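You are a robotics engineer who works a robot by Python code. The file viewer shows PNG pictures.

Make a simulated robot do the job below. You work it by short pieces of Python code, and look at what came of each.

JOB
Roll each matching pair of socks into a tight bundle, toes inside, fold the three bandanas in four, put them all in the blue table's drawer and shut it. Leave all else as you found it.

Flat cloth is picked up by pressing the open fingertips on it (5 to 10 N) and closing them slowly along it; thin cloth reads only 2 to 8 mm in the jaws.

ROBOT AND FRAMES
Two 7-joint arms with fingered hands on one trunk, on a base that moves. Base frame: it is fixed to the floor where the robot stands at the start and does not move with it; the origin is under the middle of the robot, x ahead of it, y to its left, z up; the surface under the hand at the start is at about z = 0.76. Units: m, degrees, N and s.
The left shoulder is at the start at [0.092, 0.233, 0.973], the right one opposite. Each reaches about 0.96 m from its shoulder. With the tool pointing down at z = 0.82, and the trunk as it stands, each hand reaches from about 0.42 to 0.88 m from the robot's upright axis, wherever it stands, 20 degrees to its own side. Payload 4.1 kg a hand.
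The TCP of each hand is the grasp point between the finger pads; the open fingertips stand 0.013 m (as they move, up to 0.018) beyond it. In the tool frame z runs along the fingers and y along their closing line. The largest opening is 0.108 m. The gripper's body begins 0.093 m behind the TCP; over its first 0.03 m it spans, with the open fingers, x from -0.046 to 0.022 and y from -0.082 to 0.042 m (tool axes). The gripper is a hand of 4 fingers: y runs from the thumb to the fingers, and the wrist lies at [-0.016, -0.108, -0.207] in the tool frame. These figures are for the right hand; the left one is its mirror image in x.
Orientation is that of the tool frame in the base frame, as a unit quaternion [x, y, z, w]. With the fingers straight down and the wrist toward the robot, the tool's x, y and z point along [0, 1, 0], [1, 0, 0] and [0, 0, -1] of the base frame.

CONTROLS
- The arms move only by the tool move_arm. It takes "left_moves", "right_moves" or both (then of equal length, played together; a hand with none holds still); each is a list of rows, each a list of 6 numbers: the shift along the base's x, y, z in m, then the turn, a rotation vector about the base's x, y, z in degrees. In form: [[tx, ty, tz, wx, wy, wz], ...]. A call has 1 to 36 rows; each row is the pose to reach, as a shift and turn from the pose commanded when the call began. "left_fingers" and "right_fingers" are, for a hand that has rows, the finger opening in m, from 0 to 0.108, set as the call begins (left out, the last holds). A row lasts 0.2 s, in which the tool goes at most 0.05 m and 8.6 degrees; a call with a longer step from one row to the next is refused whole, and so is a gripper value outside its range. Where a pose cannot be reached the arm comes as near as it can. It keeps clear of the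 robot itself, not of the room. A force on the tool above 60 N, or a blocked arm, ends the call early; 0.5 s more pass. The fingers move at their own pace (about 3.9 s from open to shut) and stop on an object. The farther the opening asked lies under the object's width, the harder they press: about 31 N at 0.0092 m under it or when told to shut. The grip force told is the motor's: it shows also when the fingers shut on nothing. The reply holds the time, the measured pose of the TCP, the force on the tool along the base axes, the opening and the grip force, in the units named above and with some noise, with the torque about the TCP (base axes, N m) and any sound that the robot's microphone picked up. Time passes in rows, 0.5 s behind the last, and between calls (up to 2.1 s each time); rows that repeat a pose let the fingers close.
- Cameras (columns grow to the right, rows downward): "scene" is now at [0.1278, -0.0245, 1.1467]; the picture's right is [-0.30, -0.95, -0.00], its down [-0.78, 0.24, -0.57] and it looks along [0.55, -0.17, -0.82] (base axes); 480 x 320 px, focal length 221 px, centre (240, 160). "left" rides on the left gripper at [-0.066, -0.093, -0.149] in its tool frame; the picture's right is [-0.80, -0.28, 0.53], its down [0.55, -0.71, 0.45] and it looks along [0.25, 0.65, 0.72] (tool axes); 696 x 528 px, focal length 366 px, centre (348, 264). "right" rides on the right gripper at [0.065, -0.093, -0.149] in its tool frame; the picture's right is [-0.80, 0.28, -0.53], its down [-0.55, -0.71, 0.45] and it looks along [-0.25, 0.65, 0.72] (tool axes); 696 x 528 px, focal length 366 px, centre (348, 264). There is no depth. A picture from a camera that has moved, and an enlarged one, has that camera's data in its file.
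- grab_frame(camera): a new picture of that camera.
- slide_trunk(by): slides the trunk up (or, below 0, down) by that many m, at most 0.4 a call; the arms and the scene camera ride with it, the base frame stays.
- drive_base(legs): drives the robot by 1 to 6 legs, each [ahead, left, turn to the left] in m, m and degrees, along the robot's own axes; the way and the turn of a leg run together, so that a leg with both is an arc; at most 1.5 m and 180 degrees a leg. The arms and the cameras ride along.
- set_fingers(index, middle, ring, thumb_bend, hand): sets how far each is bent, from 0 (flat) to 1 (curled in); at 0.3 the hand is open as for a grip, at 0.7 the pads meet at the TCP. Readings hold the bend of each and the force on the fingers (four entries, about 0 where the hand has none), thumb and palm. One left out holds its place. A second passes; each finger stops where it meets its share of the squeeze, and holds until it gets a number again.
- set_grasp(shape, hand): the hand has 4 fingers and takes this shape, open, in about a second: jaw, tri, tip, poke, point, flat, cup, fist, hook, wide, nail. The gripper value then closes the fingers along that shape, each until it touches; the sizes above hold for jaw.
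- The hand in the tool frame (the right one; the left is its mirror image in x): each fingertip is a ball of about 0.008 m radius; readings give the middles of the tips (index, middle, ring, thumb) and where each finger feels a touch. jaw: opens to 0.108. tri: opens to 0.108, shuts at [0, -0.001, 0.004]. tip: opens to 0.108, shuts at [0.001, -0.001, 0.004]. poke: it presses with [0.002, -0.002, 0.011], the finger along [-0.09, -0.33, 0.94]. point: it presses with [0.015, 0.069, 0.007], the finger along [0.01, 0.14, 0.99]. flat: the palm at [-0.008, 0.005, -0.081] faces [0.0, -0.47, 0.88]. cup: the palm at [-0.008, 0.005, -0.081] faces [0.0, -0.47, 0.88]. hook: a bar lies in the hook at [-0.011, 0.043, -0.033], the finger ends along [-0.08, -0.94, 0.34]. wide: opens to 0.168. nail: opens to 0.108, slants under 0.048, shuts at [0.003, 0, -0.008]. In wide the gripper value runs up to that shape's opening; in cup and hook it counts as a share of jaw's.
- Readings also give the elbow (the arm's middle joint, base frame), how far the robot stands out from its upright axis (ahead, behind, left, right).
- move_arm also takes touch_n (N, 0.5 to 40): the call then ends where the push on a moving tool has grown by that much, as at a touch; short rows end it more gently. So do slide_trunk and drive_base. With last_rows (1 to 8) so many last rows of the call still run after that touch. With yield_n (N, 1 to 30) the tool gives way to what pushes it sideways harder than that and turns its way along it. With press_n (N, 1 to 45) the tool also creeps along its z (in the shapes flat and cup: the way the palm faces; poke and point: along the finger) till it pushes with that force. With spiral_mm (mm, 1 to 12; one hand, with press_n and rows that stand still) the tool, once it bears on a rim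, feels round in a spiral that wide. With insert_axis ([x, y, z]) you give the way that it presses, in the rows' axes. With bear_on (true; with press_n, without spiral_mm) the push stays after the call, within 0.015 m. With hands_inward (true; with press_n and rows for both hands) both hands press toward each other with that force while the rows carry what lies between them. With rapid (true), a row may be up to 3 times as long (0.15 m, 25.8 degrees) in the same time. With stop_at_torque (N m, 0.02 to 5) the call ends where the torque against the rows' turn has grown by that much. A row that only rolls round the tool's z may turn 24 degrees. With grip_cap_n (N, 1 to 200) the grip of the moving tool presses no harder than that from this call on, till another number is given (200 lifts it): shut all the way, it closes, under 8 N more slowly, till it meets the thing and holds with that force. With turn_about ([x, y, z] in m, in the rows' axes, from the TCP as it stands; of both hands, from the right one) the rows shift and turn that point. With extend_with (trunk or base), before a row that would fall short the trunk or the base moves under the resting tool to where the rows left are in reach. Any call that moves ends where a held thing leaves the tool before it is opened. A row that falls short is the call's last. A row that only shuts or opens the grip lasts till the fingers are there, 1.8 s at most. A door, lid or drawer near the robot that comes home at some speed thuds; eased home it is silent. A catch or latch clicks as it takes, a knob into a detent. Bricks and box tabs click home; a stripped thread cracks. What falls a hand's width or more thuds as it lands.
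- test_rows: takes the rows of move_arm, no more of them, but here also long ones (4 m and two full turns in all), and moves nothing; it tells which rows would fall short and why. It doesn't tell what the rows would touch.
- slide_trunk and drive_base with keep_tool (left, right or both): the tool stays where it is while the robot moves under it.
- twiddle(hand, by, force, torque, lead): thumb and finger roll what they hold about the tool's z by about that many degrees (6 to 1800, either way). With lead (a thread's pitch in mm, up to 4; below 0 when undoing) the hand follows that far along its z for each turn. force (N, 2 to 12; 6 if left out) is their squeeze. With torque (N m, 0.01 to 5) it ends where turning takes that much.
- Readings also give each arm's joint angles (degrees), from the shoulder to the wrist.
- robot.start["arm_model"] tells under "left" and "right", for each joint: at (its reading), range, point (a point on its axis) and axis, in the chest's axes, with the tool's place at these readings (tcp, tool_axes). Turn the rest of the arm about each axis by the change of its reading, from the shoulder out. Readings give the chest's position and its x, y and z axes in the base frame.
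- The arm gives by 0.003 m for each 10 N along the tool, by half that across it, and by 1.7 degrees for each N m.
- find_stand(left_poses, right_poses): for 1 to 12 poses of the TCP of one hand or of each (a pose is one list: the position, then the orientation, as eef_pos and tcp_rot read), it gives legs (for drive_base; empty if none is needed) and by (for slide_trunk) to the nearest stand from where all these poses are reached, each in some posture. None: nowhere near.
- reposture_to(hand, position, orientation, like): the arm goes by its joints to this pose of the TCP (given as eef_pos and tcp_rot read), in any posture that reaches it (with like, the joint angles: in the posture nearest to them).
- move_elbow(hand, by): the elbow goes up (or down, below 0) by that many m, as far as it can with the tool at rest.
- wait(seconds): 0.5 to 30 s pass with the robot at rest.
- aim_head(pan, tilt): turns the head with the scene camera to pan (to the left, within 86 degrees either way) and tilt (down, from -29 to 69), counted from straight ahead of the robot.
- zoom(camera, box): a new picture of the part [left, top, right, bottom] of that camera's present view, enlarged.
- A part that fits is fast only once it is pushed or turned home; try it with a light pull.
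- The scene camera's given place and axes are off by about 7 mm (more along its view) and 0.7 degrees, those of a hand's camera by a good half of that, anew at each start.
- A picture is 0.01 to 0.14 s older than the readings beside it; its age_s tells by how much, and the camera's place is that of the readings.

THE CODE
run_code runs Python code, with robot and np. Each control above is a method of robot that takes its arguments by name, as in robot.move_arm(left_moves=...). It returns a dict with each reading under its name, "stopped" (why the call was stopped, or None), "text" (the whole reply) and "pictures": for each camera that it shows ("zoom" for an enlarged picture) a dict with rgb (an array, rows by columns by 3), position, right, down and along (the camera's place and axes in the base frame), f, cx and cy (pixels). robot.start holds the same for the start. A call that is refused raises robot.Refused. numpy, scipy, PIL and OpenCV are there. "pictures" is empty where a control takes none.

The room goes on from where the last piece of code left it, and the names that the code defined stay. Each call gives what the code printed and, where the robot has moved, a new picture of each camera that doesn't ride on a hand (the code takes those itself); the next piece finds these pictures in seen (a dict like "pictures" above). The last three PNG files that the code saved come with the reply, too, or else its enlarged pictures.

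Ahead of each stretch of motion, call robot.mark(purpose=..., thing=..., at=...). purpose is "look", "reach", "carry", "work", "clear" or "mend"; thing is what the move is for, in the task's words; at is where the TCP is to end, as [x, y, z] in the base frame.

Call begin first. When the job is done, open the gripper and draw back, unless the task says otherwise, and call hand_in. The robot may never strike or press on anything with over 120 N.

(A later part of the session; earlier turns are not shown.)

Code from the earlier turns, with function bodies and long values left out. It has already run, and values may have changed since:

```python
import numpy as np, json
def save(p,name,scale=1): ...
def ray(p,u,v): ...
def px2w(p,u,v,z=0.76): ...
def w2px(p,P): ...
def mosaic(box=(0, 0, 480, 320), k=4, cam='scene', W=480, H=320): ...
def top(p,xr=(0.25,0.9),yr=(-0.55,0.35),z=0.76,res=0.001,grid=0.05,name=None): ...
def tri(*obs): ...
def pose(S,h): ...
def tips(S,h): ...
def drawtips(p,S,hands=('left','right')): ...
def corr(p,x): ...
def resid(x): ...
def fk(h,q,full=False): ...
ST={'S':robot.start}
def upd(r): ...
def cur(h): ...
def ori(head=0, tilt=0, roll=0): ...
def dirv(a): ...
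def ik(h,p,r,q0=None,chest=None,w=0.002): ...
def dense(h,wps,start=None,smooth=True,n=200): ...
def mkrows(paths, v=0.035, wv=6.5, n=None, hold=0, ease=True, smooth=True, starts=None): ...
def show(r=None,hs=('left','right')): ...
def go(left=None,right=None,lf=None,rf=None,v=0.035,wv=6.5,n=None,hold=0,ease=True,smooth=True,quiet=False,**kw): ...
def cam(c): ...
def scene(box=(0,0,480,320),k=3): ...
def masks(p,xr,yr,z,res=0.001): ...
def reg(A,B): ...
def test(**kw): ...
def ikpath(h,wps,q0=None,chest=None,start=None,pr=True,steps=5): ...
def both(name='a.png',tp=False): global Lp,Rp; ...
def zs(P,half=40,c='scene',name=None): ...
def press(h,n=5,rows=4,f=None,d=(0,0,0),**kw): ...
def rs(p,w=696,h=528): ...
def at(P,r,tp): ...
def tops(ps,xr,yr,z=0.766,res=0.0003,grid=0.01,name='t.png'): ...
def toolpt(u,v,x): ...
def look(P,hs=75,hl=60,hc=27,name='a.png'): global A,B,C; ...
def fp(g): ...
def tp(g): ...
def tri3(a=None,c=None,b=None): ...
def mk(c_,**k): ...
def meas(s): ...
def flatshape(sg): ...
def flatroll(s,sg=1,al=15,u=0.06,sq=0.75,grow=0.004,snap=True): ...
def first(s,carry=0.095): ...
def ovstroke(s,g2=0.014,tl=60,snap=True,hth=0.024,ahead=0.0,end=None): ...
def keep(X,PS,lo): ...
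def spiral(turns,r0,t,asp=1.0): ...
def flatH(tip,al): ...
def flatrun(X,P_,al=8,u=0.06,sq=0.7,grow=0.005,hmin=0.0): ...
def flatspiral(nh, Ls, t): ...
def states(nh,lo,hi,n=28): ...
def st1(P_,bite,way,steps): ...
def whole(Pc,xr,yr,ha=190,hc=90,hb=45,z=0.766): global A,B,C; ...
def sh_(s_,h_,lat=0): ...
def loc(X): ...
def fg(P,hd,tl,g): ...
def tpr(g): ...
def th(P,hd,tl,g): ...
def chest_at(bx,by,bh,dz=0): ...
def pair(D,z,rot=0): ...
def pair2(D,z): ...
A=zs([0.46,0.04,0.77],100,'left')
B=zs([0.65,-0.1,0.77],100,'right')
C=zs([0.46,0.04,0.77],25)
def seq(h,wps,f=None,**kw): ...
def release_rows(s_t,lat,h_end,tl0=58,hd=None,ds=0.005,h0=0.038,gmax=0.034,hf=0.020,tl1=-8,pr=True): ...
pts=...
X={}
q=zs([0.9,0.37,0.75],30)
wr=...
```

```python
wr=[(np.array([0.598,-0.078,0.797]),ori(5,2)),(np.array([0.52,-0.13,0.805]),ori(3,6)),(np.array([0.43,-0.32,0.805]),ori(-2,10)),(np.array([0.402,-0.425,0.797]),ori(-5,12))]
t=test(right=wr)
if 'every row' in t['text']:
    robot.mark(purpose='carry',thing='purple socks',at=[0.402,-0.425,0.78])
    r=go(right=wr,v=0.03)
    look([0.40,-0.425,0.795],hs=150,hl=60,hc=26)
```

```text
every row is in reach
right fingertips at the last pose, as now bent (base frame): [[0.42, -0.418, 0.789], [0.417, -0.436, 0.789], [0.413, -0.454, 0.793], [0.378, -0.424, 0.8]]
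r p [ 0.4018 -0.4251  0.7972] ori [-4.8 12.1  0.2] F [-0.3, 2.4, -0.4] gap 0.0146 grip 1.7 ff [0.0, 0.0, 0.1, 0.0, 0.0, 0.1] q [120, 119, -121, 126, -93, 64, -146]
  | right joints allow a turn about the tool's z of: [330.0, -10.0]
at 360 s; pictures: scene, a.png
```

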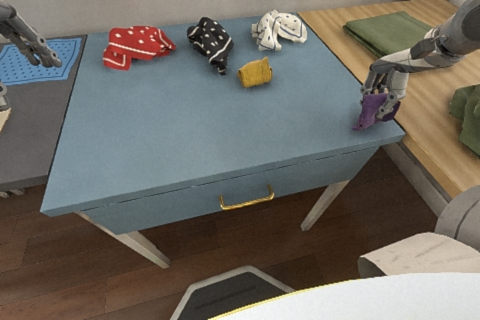

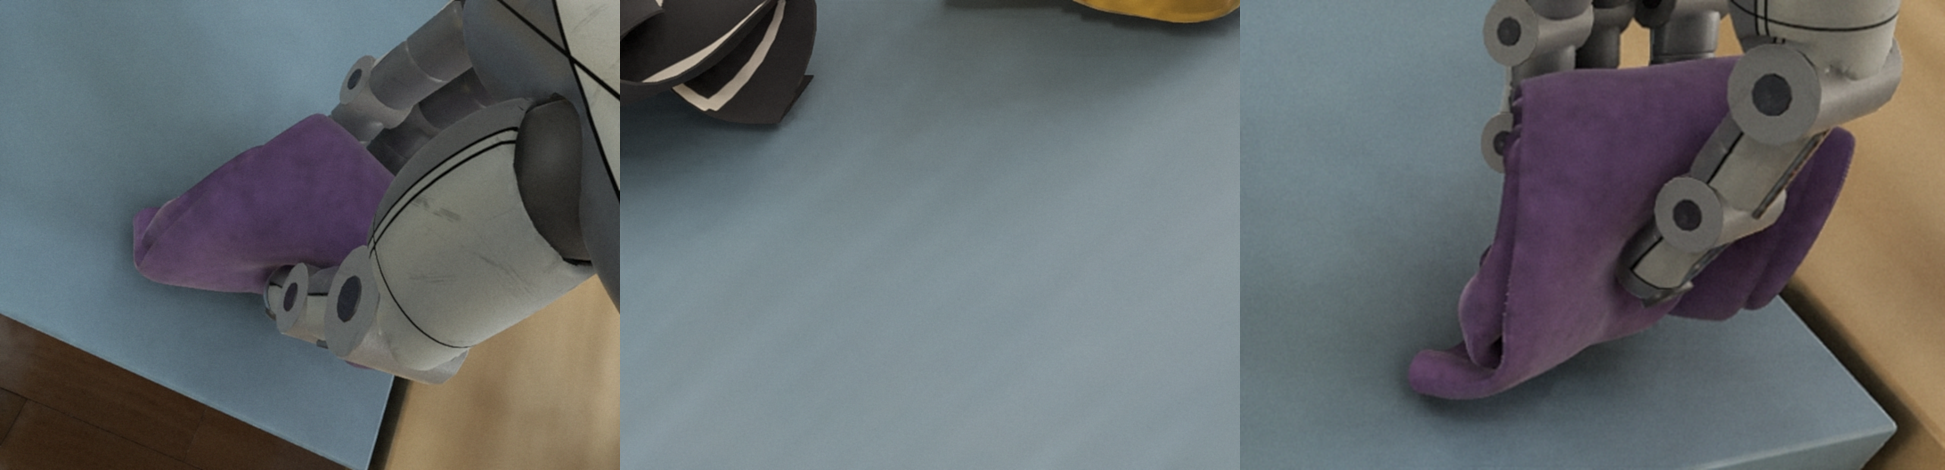

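```python
g0=0.015
wr=[th([0.378,-0.424,0.794],-5,22,g0),th([0.376,-0.424,0.788],-5,30,g0)]
robot.mark(purpose='carry',thing='purple socks',at=[float(x) for x in wr[-1][0]])
r=go(right=wr,v=0.01,ease=False)
wr=[]
for i in range(1,14):
    g=min(0.09,g0+0.0056*i); hh=0.028+0.008*min(1,i/4); tl=min(30,np.degrees(np.arcsin((hh-0.0135)/(0.016+g))))
    wr.append(th([0.376+0.006*min(1,i/6)-0.008*max(0,(i-9)/4),-0.424,0.76+hh],-5,tl,g))
robot.mark(purpose='clear',thing='purple socks',at=[float(x) for x in wr[-1][0]])
r=seq('right',wr,f=0.09)
look([0.41,-0.425,0.78],hs=150,hl=60,hc=26)
```

```text
r p [ 0.3907 -0.4228  0.7832] ori [-5.6 30.1 -0.1] F [-0.7, 2.8, 0.4] gap 0.0146 grip 0.9 ff [0.0, 0.1, 0.0, 0.1, 0.1, 0.1] q [116, 108, -123, 117, -82, 71, -150]
  | right joints allow a turn about the tool's z of: [330.0, -10.0]
r p [ 0.4255 -0.4266  0.7875] ori [-4.8 12.4  0.2] F [-0.8, 2.8, -0.5] gap 0.0921 grip 0.1 ff [0.0, 0.0, 0.0, 0.1, 0.1, 0.1] q [116, 114, -120, 122, -93, 60, -146]
  | right joints allow a turn about the tool's z of: [330.0, -10.0]
at 364 s; pictures: scene, a.png
```

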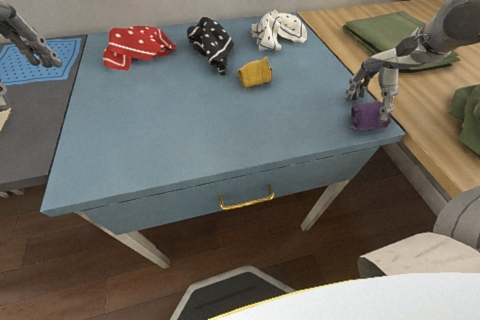

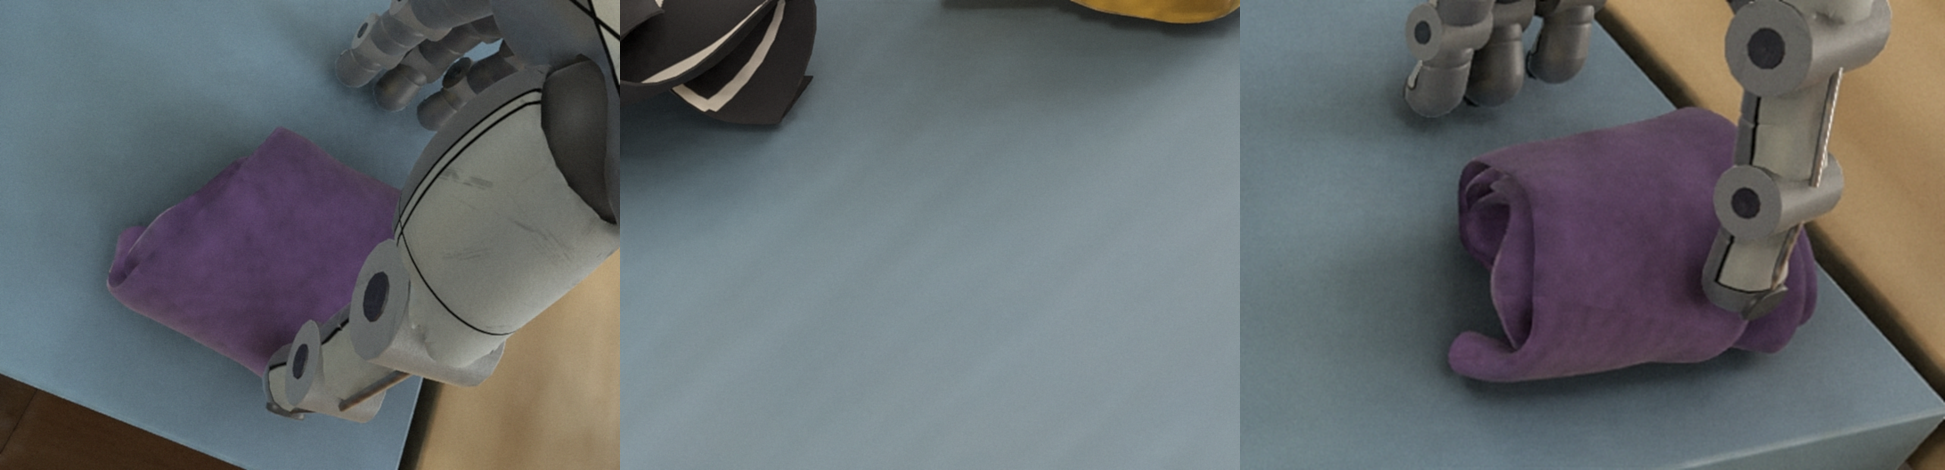

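```python
p,r=cur('right')
wr=[(p+[-0.002,0,0.045],ori(-4,9)),(np.array([0.53,-0.32,0.86]),ori(0,3)),(np.array([0.630,-0.222,0.83]),ori(4,0)),(np.array([0.631,-0.219,0.779]),ori(4,-1))]
robot.mark(purpose='reach',thing='yellow socks',at=[0.631,-0.219,0.779])
r=go(right=wr,rf=0.095,v=0.03)
print(tips(ST['S'],'right'))
look([0.63,-0.225,0.78],hs=150,hl=60,hc=26)
```

```text
r p [ 0.6313 -0.2184  0.7789] ori [ 4.  -1.  -0.4] F [-1.0, 2.7, 1.2] gap 0.0951 grip 0.2 ff [0.0, 0.1, 0.1, 0.1, 0.0, 0.0] q [110, 69, -112, 107, -107, 45, -113]
  | right joints allow a turn about the tool's z of: [330.0, -30.0]
[[ 0.6849 -0.2057  0.7757]
 [ 0.6863 -0.224   0.7759]
 [ 0.6876 -0.2432  0.7804]
 [ 0.5772 -0.2292  0.7759]]
at 368 s; pictures: scene, a.png
```

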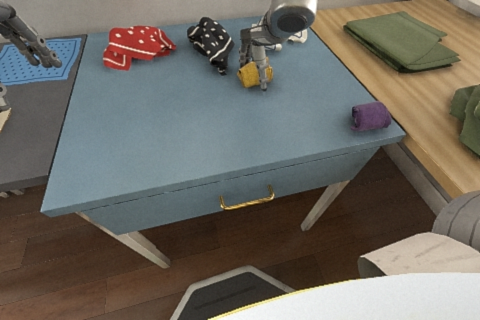

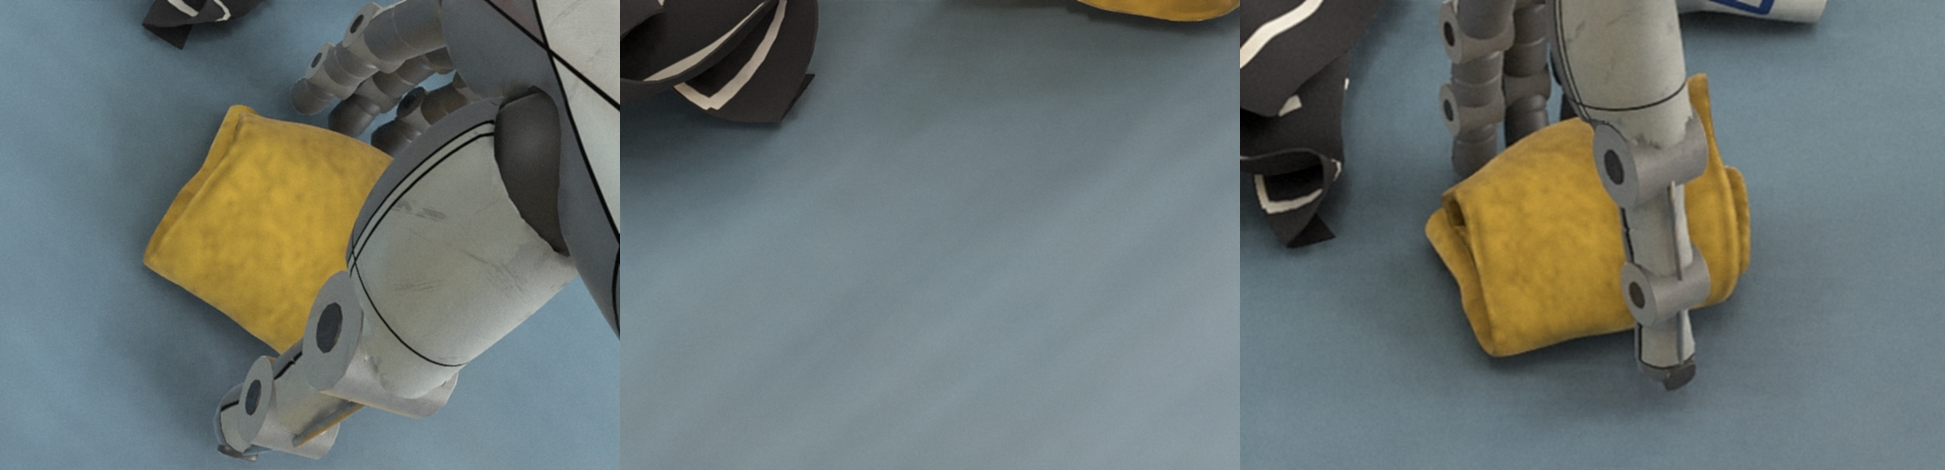

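```python
robot.mark(purpose='reach',thing='yellow socks',at=[0.631,-0.219,0.777])
r=go(right=[(np.array([0.631,-0.218,0.777]),ori(4,-1))],rf=0.052,n=7,ease=False,grip_cap_n=1.2)
look([0.63,-0.225,0.78],hs=150,hl=60,hc=26,name='a0.png')
wr=[(np.array([0.60,-0.226,0.780]),ori(5,0)),(np.array([0.48,-0.27,0.780]),ori(4,0)),(np.array([0.408,-0.298,0.779]),ori(0,0))]
t=test(right=wr)
if 'every row' in t['text']:
    robot.mark(purpose='carry',thing='yellow socks',at=[0.408,-0.298,0.779])
    r=go(right=wr,v=0.028)
    look([0.41,-0.305,0.78],hs=150,hl=60,hc=26)
```

```text
r p [ 0.631  -0.2178  0.7772] ori [ 4.  -1.1  0.1] F [-0.9, 1.7, 2.1] gap 0.0524 grip 1.1 ff [0.0, 0.0, 0.1, 0.0, 0.0, 0.0] q [109, 69, -112, 107, -107, 45, -113]
  | right joints allow a turn about the tool's z of: [330.0, -20.0]
every row is in reach
right fingertips at the last pose, as now bent (base frame): [[0.44, -0.29, 0.775], [0.442, -0.309, 0.775], [0.436, -0.327, 0.779], [0.373, -0.302, 0.776]]
r p [ 0.4078 -0.2983  0.7793] ori [ 0.2 -0.   0.3] F [-0.3, 3.7, -0.2] gap 0.0406 grip 0.6 ff [0.0, 0.0, 0.0, 0.0, 0.0, 0.0] q [140, 97, -143, 144, -119, 52, -102]
  | right joints allow a turn about the tool's z of: [0.0, -30.0]
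at 373 s; pictures: scene, a0.png, a.png
```

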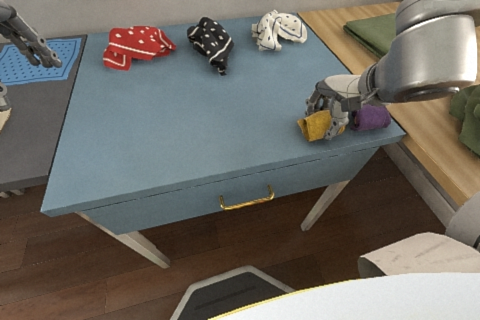

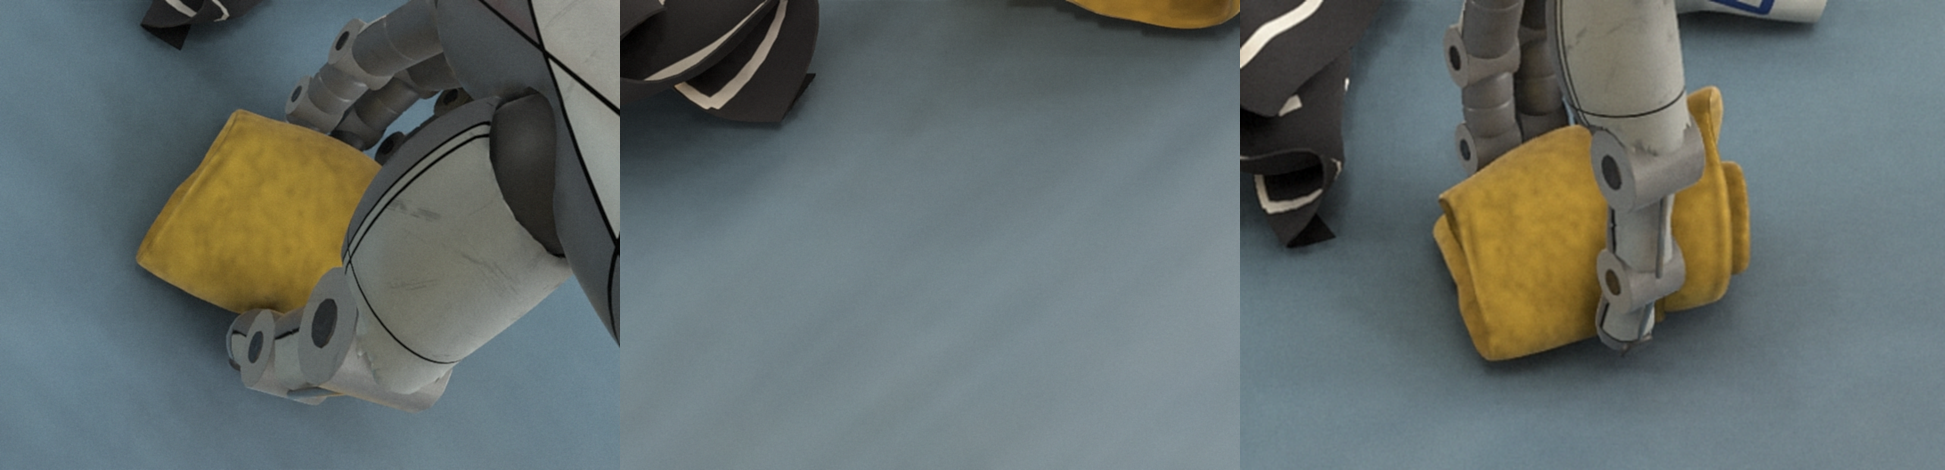

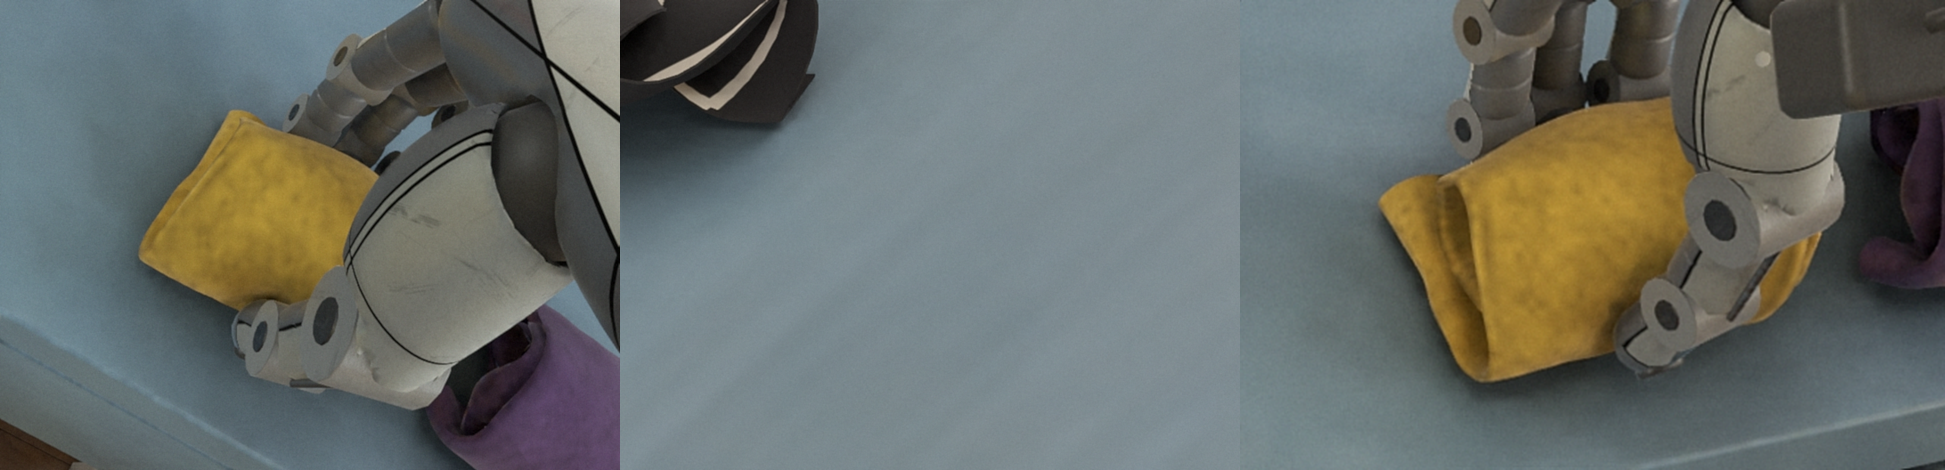

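```python
C1=np.array([0.772,0.110]); e_side=dirv(65)[:2]; e_held=dirv(-25)[:2]
PG=C1+e_side*0.024+e_held*0.017; print(PG)
for hd in(65,45,20):
    for tl in(-1.5,):
        wl=[(np.array([0.66,0.17,0.90]),ori(hd*0.45,2)),(np.r_[PG,0.83],ori(hd,tl)),(np.r_[PG,0.772],ori(hd,tl))]
        t=test(left=wl); ikpath('left',wl)
p,r=cur('right')
wr=[(p+[0.0,0,0.055],r),(np.array([0.50,-0.26,0.90]),ori(0,0,25)),(np.array([0.58,-0.17,0.90]),ori(0,0,60)),(np.array([0.62,0.03,0.85]),ori(0,0,70))]
t=test(right=wr); ikpath('right',wr);
```

```text
[0.7976 0.1246]
every row is in reach
left fingertips at the last pose, as now bent (base frame): [[0.832, 0.177, 0.769], [0.815, 0.186, 0.769], [0.799, 0.194, 0.773], [0.766, 0.074, 0.768]]
l [0.66 0.17 0.9 ] [29.  2. -0.] [  96   56  -69   91 -110   96  -98] err 0.000 0.0 elb [0.41 0.43 1.08]
l [0.7976 0.1246 0.83  ] [65. -1.  0.] [  97   24  -76   38 -121  100  -86] err 0.000 0.0 elb [0.47 0.23 1.04]
l [0.7976 0.1246 0.772 ] [65. -1.  0.] [  93   23  -77   39 -123   97  -83] err 0.000 0.0 elb [0.47 0.23 1.01]
every row is in reach
left fingertips at the last pose, as now bent (base frame): [[0.848, 0.163, 0.769], [0.835, 0.177, 0.769], [0.822, 0.189, 0.773], [0.75, 0.088, 0.768]]
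l [0.66 0.17 0.9 ] [20.  2.  0.] [  94   58  -68   93 -109   91 -106] err 0.000 0.0 elb [0.4  0.44 1.08]
l [0.7976 0.1246 0.83  ] [45. -1.  0.] [  95   32  -74   53 -121   92  -97] err 0.000 0.0 elb [0.47 0.29 1.04]
l [0.7976 0.1246 0.772 ] [45. -1.  0.] [  91   31  -76   54 -123   88  -94] err 0.000 0.0 elb [0.47 0.29 1.01]
every row is in reach
left fingertips at the last pose, as now bent (base frame): [[0.858, 0.138, 0.769], [0.853, 0.156, 0.769], [0.847, 0.173, 0.773], [0.738, 0.112, 0.768]]
l [0.66 0.17 0.9 ] [ 9.  2. -0.] [  92   60  -66   93 -107   85 -118] err 0.000 0.0 elb [0.39 0.45 1.07]
l [0.7976 0.1246 0.83  ] [20. -2.  0.] [  92   40  -72   63 -119   78 -116] err 0.000 0.0 elb [0.46 0.34 1.03]
l [0.7976 0.1246 0.772 ] [20. -2.  0.] [  87   39  -73   64 -121   75 -113] err 0.000 0.0 elb [0.46 0.34 1.  ]
every row is in reach
right fingertips at the last pose, as now bent (base frame): [[0.646, 0.036, 0.856], [0.648, 0.03, 0.839], [0.642, 0.02, 0.823], [0.59, 0.032, 0.847]]
r [ 0.4078 -0.2983  0.8343] [ 0. -0.  0.] [ 151  103 -143  141 -105   58 -115] err 0.000 0.0 elb [ 0.12 -0.58  1.13]
r [ 0.5  -0.26  0.9 ] [ 0.  0. 25.] [ 143  100 -141  122  -76   35 -133] err 0.000 0.0 elb [ 0.14 -0.57  1.15]
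r [ 0.58 -0.17  0.9 ] [ 0.  0. 60.] [  77   90  -89  118  -27    7 -170] err 0.000 0.0 elb [ 0.23 -0.58  1.05]
r [0.62 0.03 0.85] [ 0.  0. 70.] [  79   59  -94  112  -26  -19 -166] err 0.000 0.0 elb [ 0.39 -0.47  0.99]
at 373 s; pictures: scene
```

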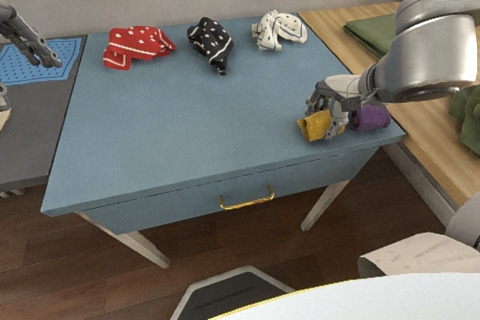

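```python
p,r=cur('right'); pl,rl=cur('left')
robot.mark(purpose='clear',thing='yellow socks',at=[float(x) for x in p])
r_=go(right=[(p+[0.002,0,0.001],r)],rf=0.092,n=8,ease=False,quiet=True)
wl=[(pl+[0.02,-0.003,0],ori(-8,4)),(np.array([0.66,0.17,0.90]),ori(26,2)),(np.r_[PG,0.825],ori(63,-1.5))]
wr=[(p+[0.002,0,0.05],r),(np.array([0.46,-0.27,0.885]),ori(-8,0,12)),(np.array([0.55,-0.20,0.90]),ori(-18,0,35))]
t=test(left=wl,right=wr)
if 'every row' in t['text']:
    robot.mark(purpose='reach',thing='red bandana',at=[float(x) for x in wl[-1][0]])
    r=go(left=wl,right=wr,lf=0.028,v=0.035)
    look([0.81,0.09,0.775],hs=60,hl=170,hc=30)
    tops([A,C,B],(0.74,0.90),(0.04,0.20),z=0.763,res=0.00025,grid=0.02)
```

```text
every row is in reach
left fingertips at the last pose, as now bent (base frame): [[0.834, 0.176, 0.822], [0.818, 0.186, 0.822], [0.801, 0.194, 0.826], [0.764, 0.075, 0.821]]
right fingertips at the last pose, as now bent (base frame): [[0.604, -0.208, 0.902], [0.599, -0.223, 0.891], [0.594, -0.239, 0.884], [0.498, -0.188, 0.895]]
l p [0.7984 0.1257 0.8246] ori [62.9 -1.4  0.3] F [-1.3, 0.8, 0.8] gap 0.0265 grip 0.1 ff [0.0, 0.0, 0.1, 0.0, 0.1, 0.0] q [97, 26, -76, 42, -121, 100, -86]
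r p [ 0.55   -0.2004  0.8998] ori [-17.9   0.3  34.8] F [-1.8, 1.2, -0.4] gap 0.0911 grip 0.1 ff [0.0, 0.1, 0.0, 0.1, 0.1, 0.0] q [125, 89, -116, 125, -104, 39, -79]
  | left joints allow a turn about the tool's z of: [80.0, -20.0] | right joints allow a turn about the tool's z of: [300.0, -20.0]
at 380 s; pictures: scene, a.png, t.png
```

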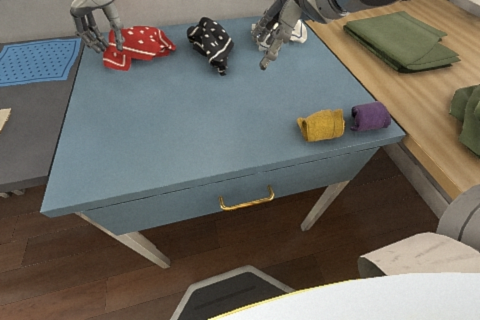

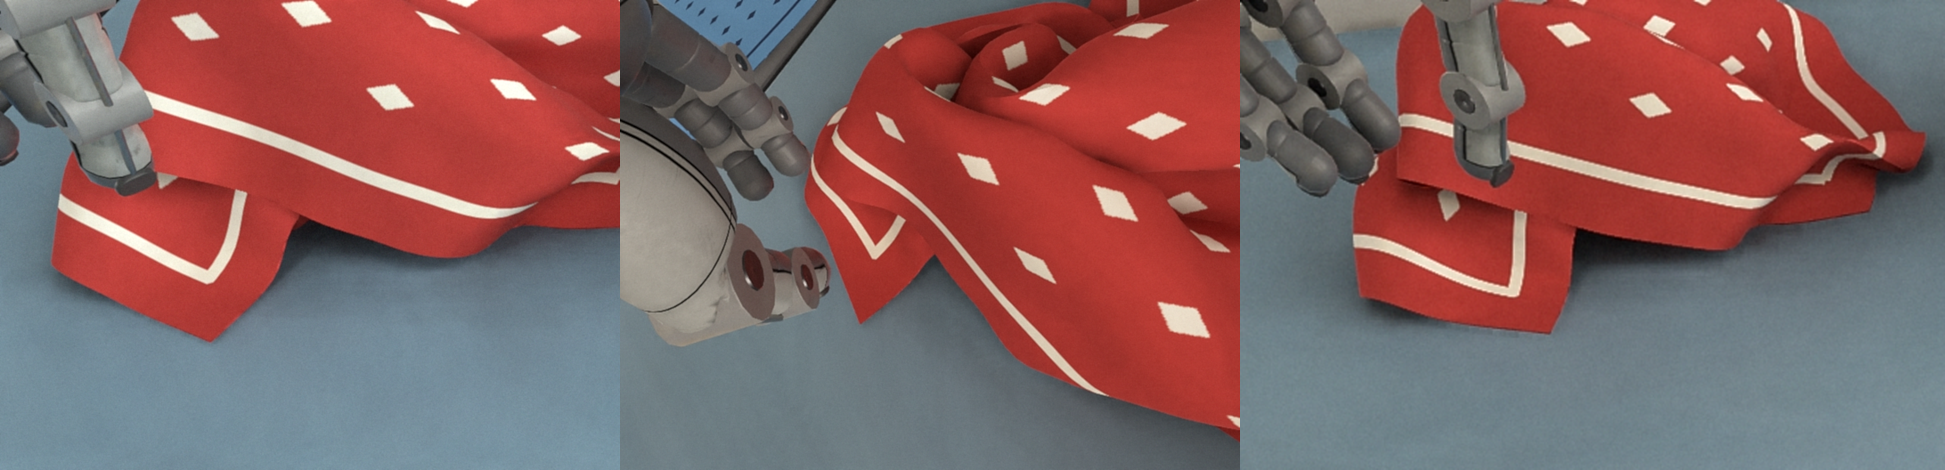

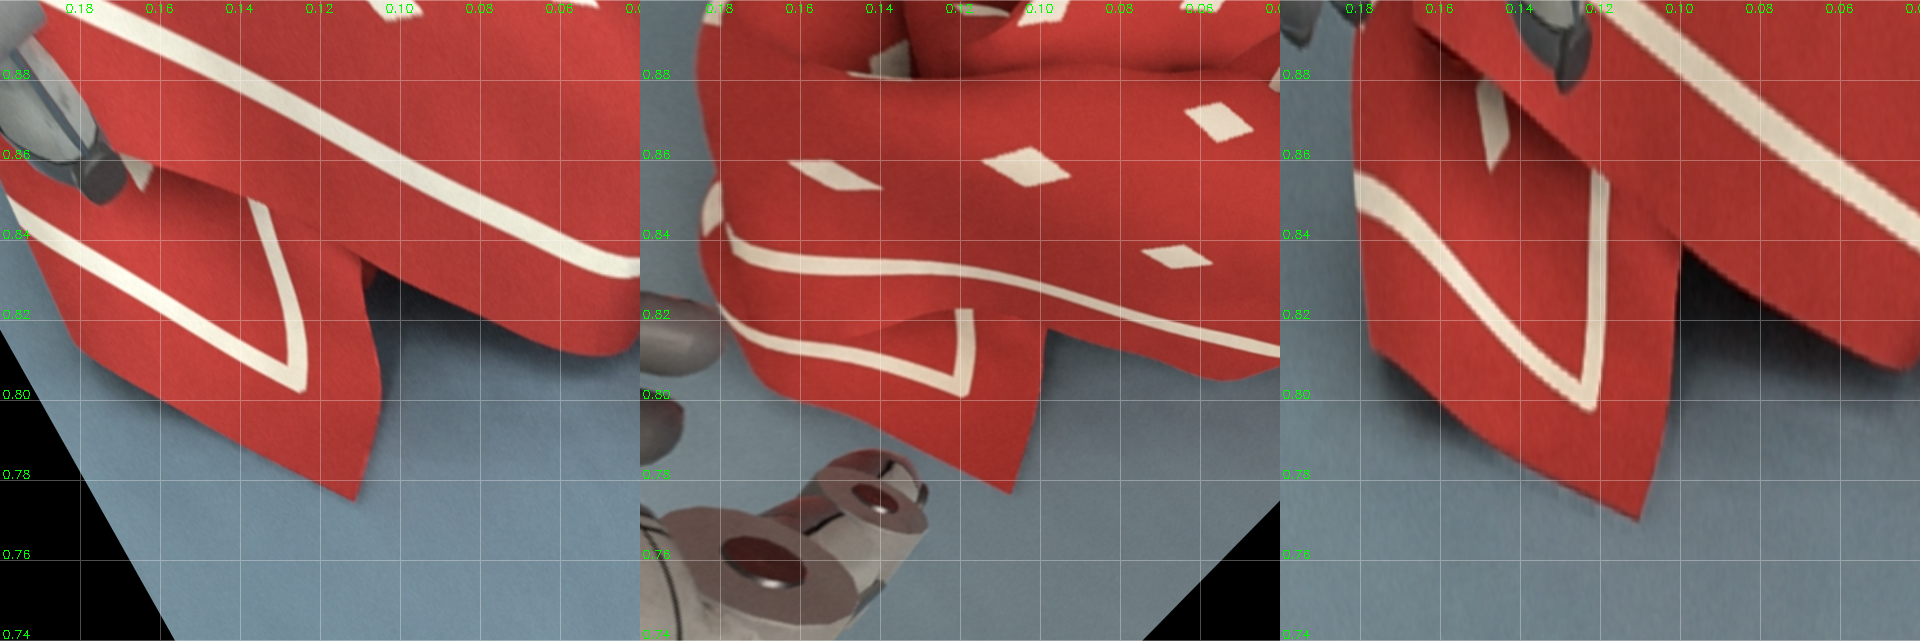

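```python
PG=np.array([0.793,0.1245])
robot.mark(purpose='reach',thing='red bandana',at=[0.793,0.1245,0.772])
r=go(left=[(np.r_[PG-[0.004,0],0.795],ori(64,-1.5)),(np.r_[PG,0.7725],ori(64,-1.5))],lf=0.025,v=0.012,ease=False)
r=press('left',6,rows=3,f=0.025)
print(tips(ST['S'],'left'))
look([0.795,0.125,0.77],hs=30,hl=90,hc=14,name='a0.png')
r=press('left',6,rows=7,f=0.0,grip_cap_n=15)
look([0.795,0.125,0.77],hs=30,hl=90,hc=14)
```

```text
l p [0.7922 0.1242 0.7733] ori [64.  -1.6 -0.2] F [1.2, 1.8, 4.4] gap 0.0234 grip 0.1 ff [0.0, 0.1, 0.1, 0.1, 2.0, 0.1] q [93, 26, -77, 45, -122, 98, -81]
  | left joints allow a turn about the tool's z of: [90.0, -20.0]
l p [0.7924 0.1244 0.773 ] ori [63.9 -1.5 -0.2] F [-0.2, 2.3, 6.1] gap 0.0245 grip 0.0 ff [0.0, 0.0, 0.0, 0.0, 3.6, 0.1] q [93, 26, -77, 45, -122, 98, -81]
  | left joints allow a turn about the tool's z of: [90.0, -20.0]
[[0.8096 0.1394 0.7688]
 [0.7927 0.1476 0.7685]
 [0.7765 0.154  0.774 ]
 [0.7826 0.1069 0.7698]]
l p [0.7921 0.1244 0.7723] ori [63.9 -1.5 -0.2] F [-1.4, -0.3, 5.1] gap 0.0 grip 14.7 ff [0.1, 0.1, 0.0, 0.0, 0.0, 0.0] q [93, 26, -77, 45, -122, 98, -81]
  | left joints allow a turn about the tool's z of: [90.0, -20.0]
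at 385 s; pictures: scene, a0.png, a.png
```

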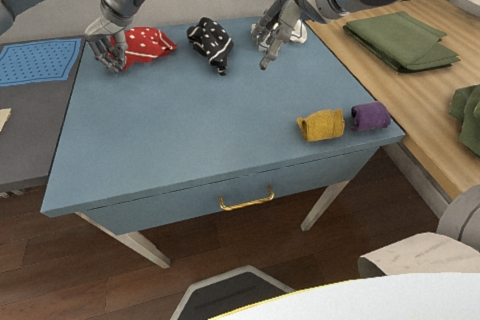

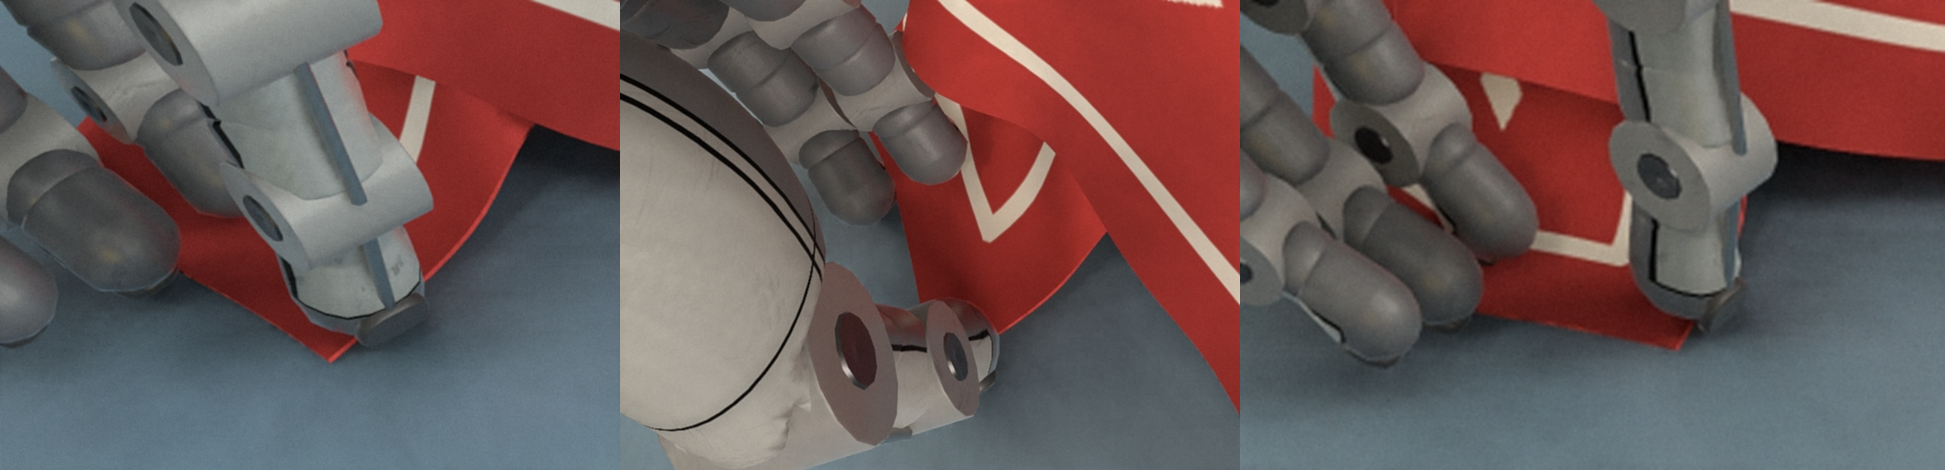

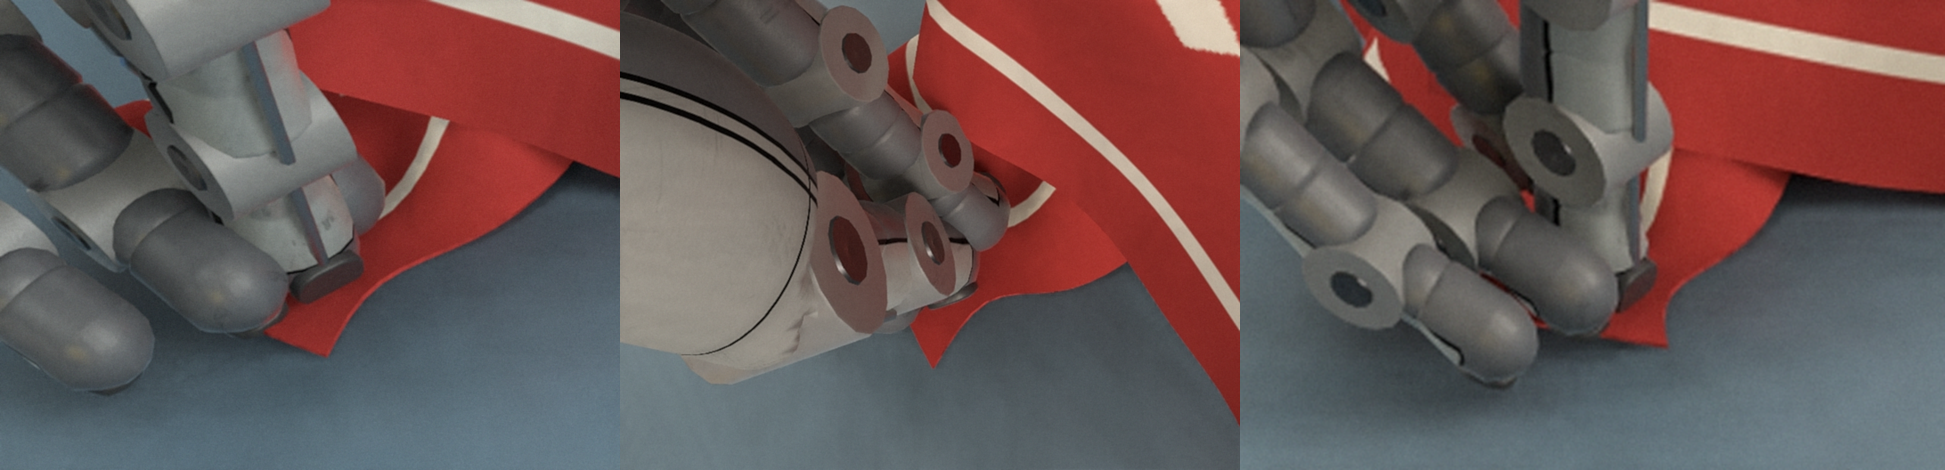

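```python
pl,rl=cur('left')
robot.mark(purpose='mend',thing='red bandana',at=[float(x) for x in pl+[-0.04,0.0,0]])
r=press('left',4,rows=5,f=0.0,d=(-0.04,0.002,0))
pl,rl=cur('left')
r=go(left=[(pl+[0,0,0.012],rl),(pl+[0.002,0.002,0.03],ori(50,-1.5))],lf=0.034,n=7,ease=False)
look([0.775,0.125,0.77],hs=40,hl=130,hc=20)
tops([A,C,B],(0.70,0.86),(0.04,0.20),z=0.763,res=0.00025,grid=0.02)
```

```text
l p [0.7528 0.1266 0.7723] ori [64.  -1.7 -0.4] F [1.6, 0.2, 4.0] gap 0.0 grip 14.7 ff [0.0, 0.1, 0.0, 0.0, 0.0, 0.0] q [92, 31, -78, 59, -120, 102, -73]
  | left joints allow a turn about the tool's z of: [90.0, -40.0]
l p [0.7543 0.1287 0.8001] ori [50.1 -1.6  0.2] F [-0.4, -0.1, -0.3] gap 0.0335 grip 0.1 ff [0.0, 0.0, 0.1, 0.0, 0.1, 0.0] q [94, 36, -78, 66, -119, 96, -84]
  | left joints allow a turn about the tool's z of: [80.0, -60.0]
at 389 s; pictures: scene, a.png, t.png
```

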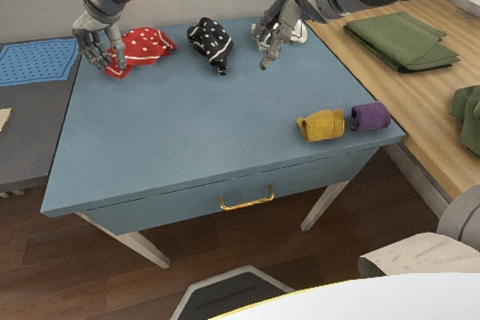

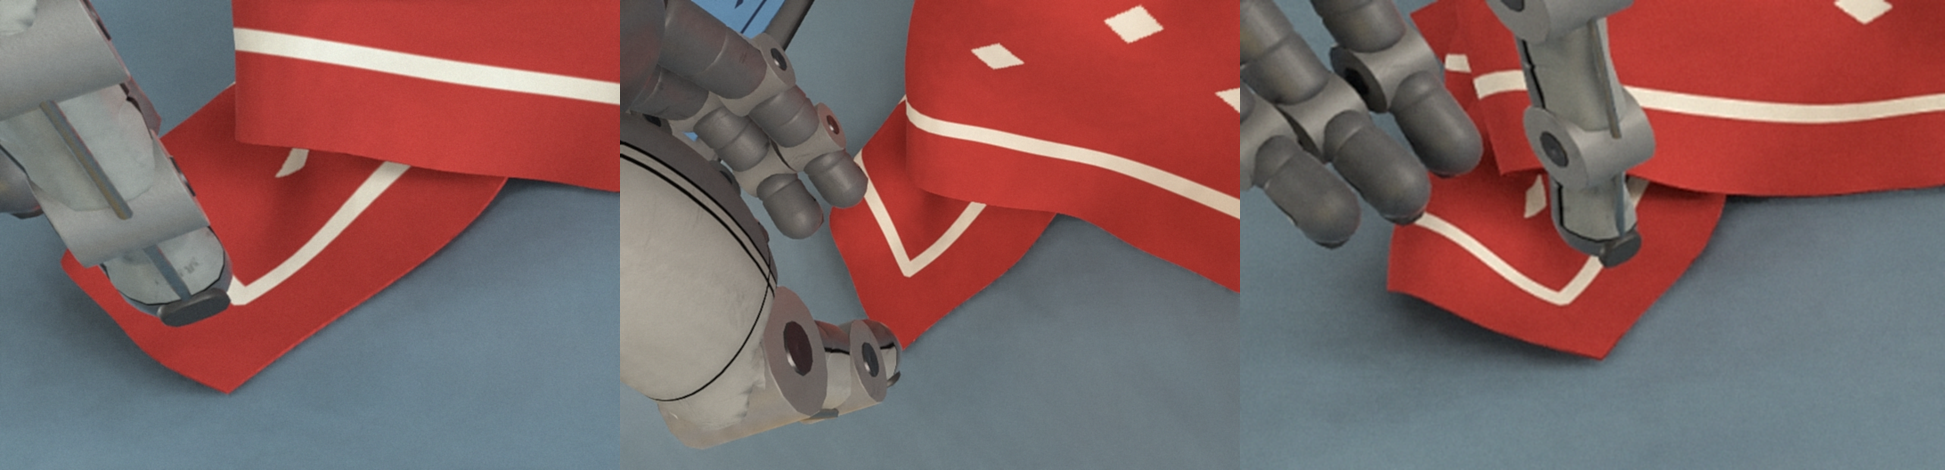

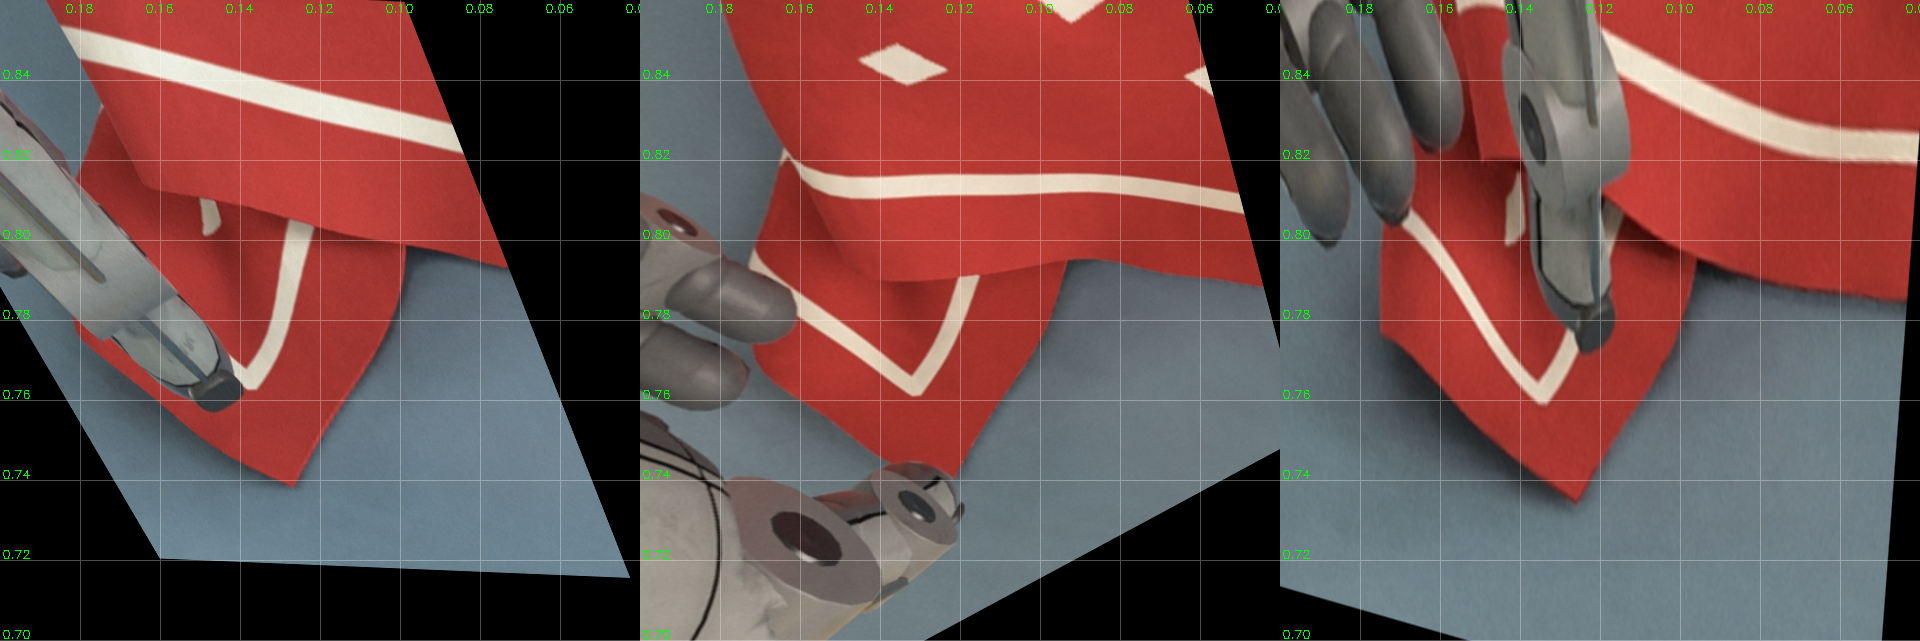

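```python
TH=np.array([0.7595,0.126]); PG=TH+dirv(57)[:2]*0.020
robot.mark(purpose='mend',thing='red bandana',at=[float(PG[0]),float(PG[1]),0.772])
r=go(left=[(np.r_[PG,0.788],ori(57,-1.0)),(np.r_[PG,0.7725],ori(57,-1.0))],lf=0.024,v=0.010,ease=False)
r=press('left',7,rows=2,f=0.024)
print(tips(ST['S'],'left'))
look([0.77,0.14,0.77],hs=30,hl=90,hc=14,name='a0.png')
r=press('left',7,rows=12,f=0.0,grip_cap_n=7)
print(tips(ST['S'],'left'))
look([0.77,0.14,0.77],hs=30,hl=90,hc=14)
```

```text
l p [0.7706 0.1426 0.7731] ori [56.9 -0.6 -0.3] F [-0.6, 1.3, 4.7] gap 0.0241 grip 0.1 ff [0.0, 0.1, 0.0, 0.0, 0.0, 0.1] q [92, 34, -78, 59, -120, 96, -81]
  | left joints allow a turn about the tool's z of: [80.0, -40.0]
l p [0.7707 0.1431 0.7733] ori [56.9 -0.6 -0.3] F [-1.3, 1.4, 6.6] gap 0.0227 grip 0.1 ff [0.0, 0.1, 0.1, 0.1, 0.0, 0.0] q [92, 34, -78, 59, -120, 96, -81]
  | left joints allow a turn about the tool's z of: [80.0, -40.0]
[[0.7887 0.1539 0.7685]
 [0.7729 0.1658 0.7694]
 [0.7579 0.1751 0.7729]
 [0.759  0.126  0.7703]]
l p [0.7707 0.1425 0.773 ] ori [56.9 -0.6  0.1] F [-1.5, 2.0, 6.9] gap 0.0 grip 7.5 ff [0.0, 0.0, 0.0, 0.1, 0.1, 0.0] q [92, 34, -78, 59, -120, 96, -82]
  | left joints allow a turn about the tool's z of: [80.0, -40.0]
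[[0.7799 0.1391 0.7688]
 [0.7614 0.1467 0.7688]
 [0.7476 0.1574 0.7721]
 [0.7686 0.137  0.769 ]]
at 395 s; pictures: scene, a0.png, a.png
```

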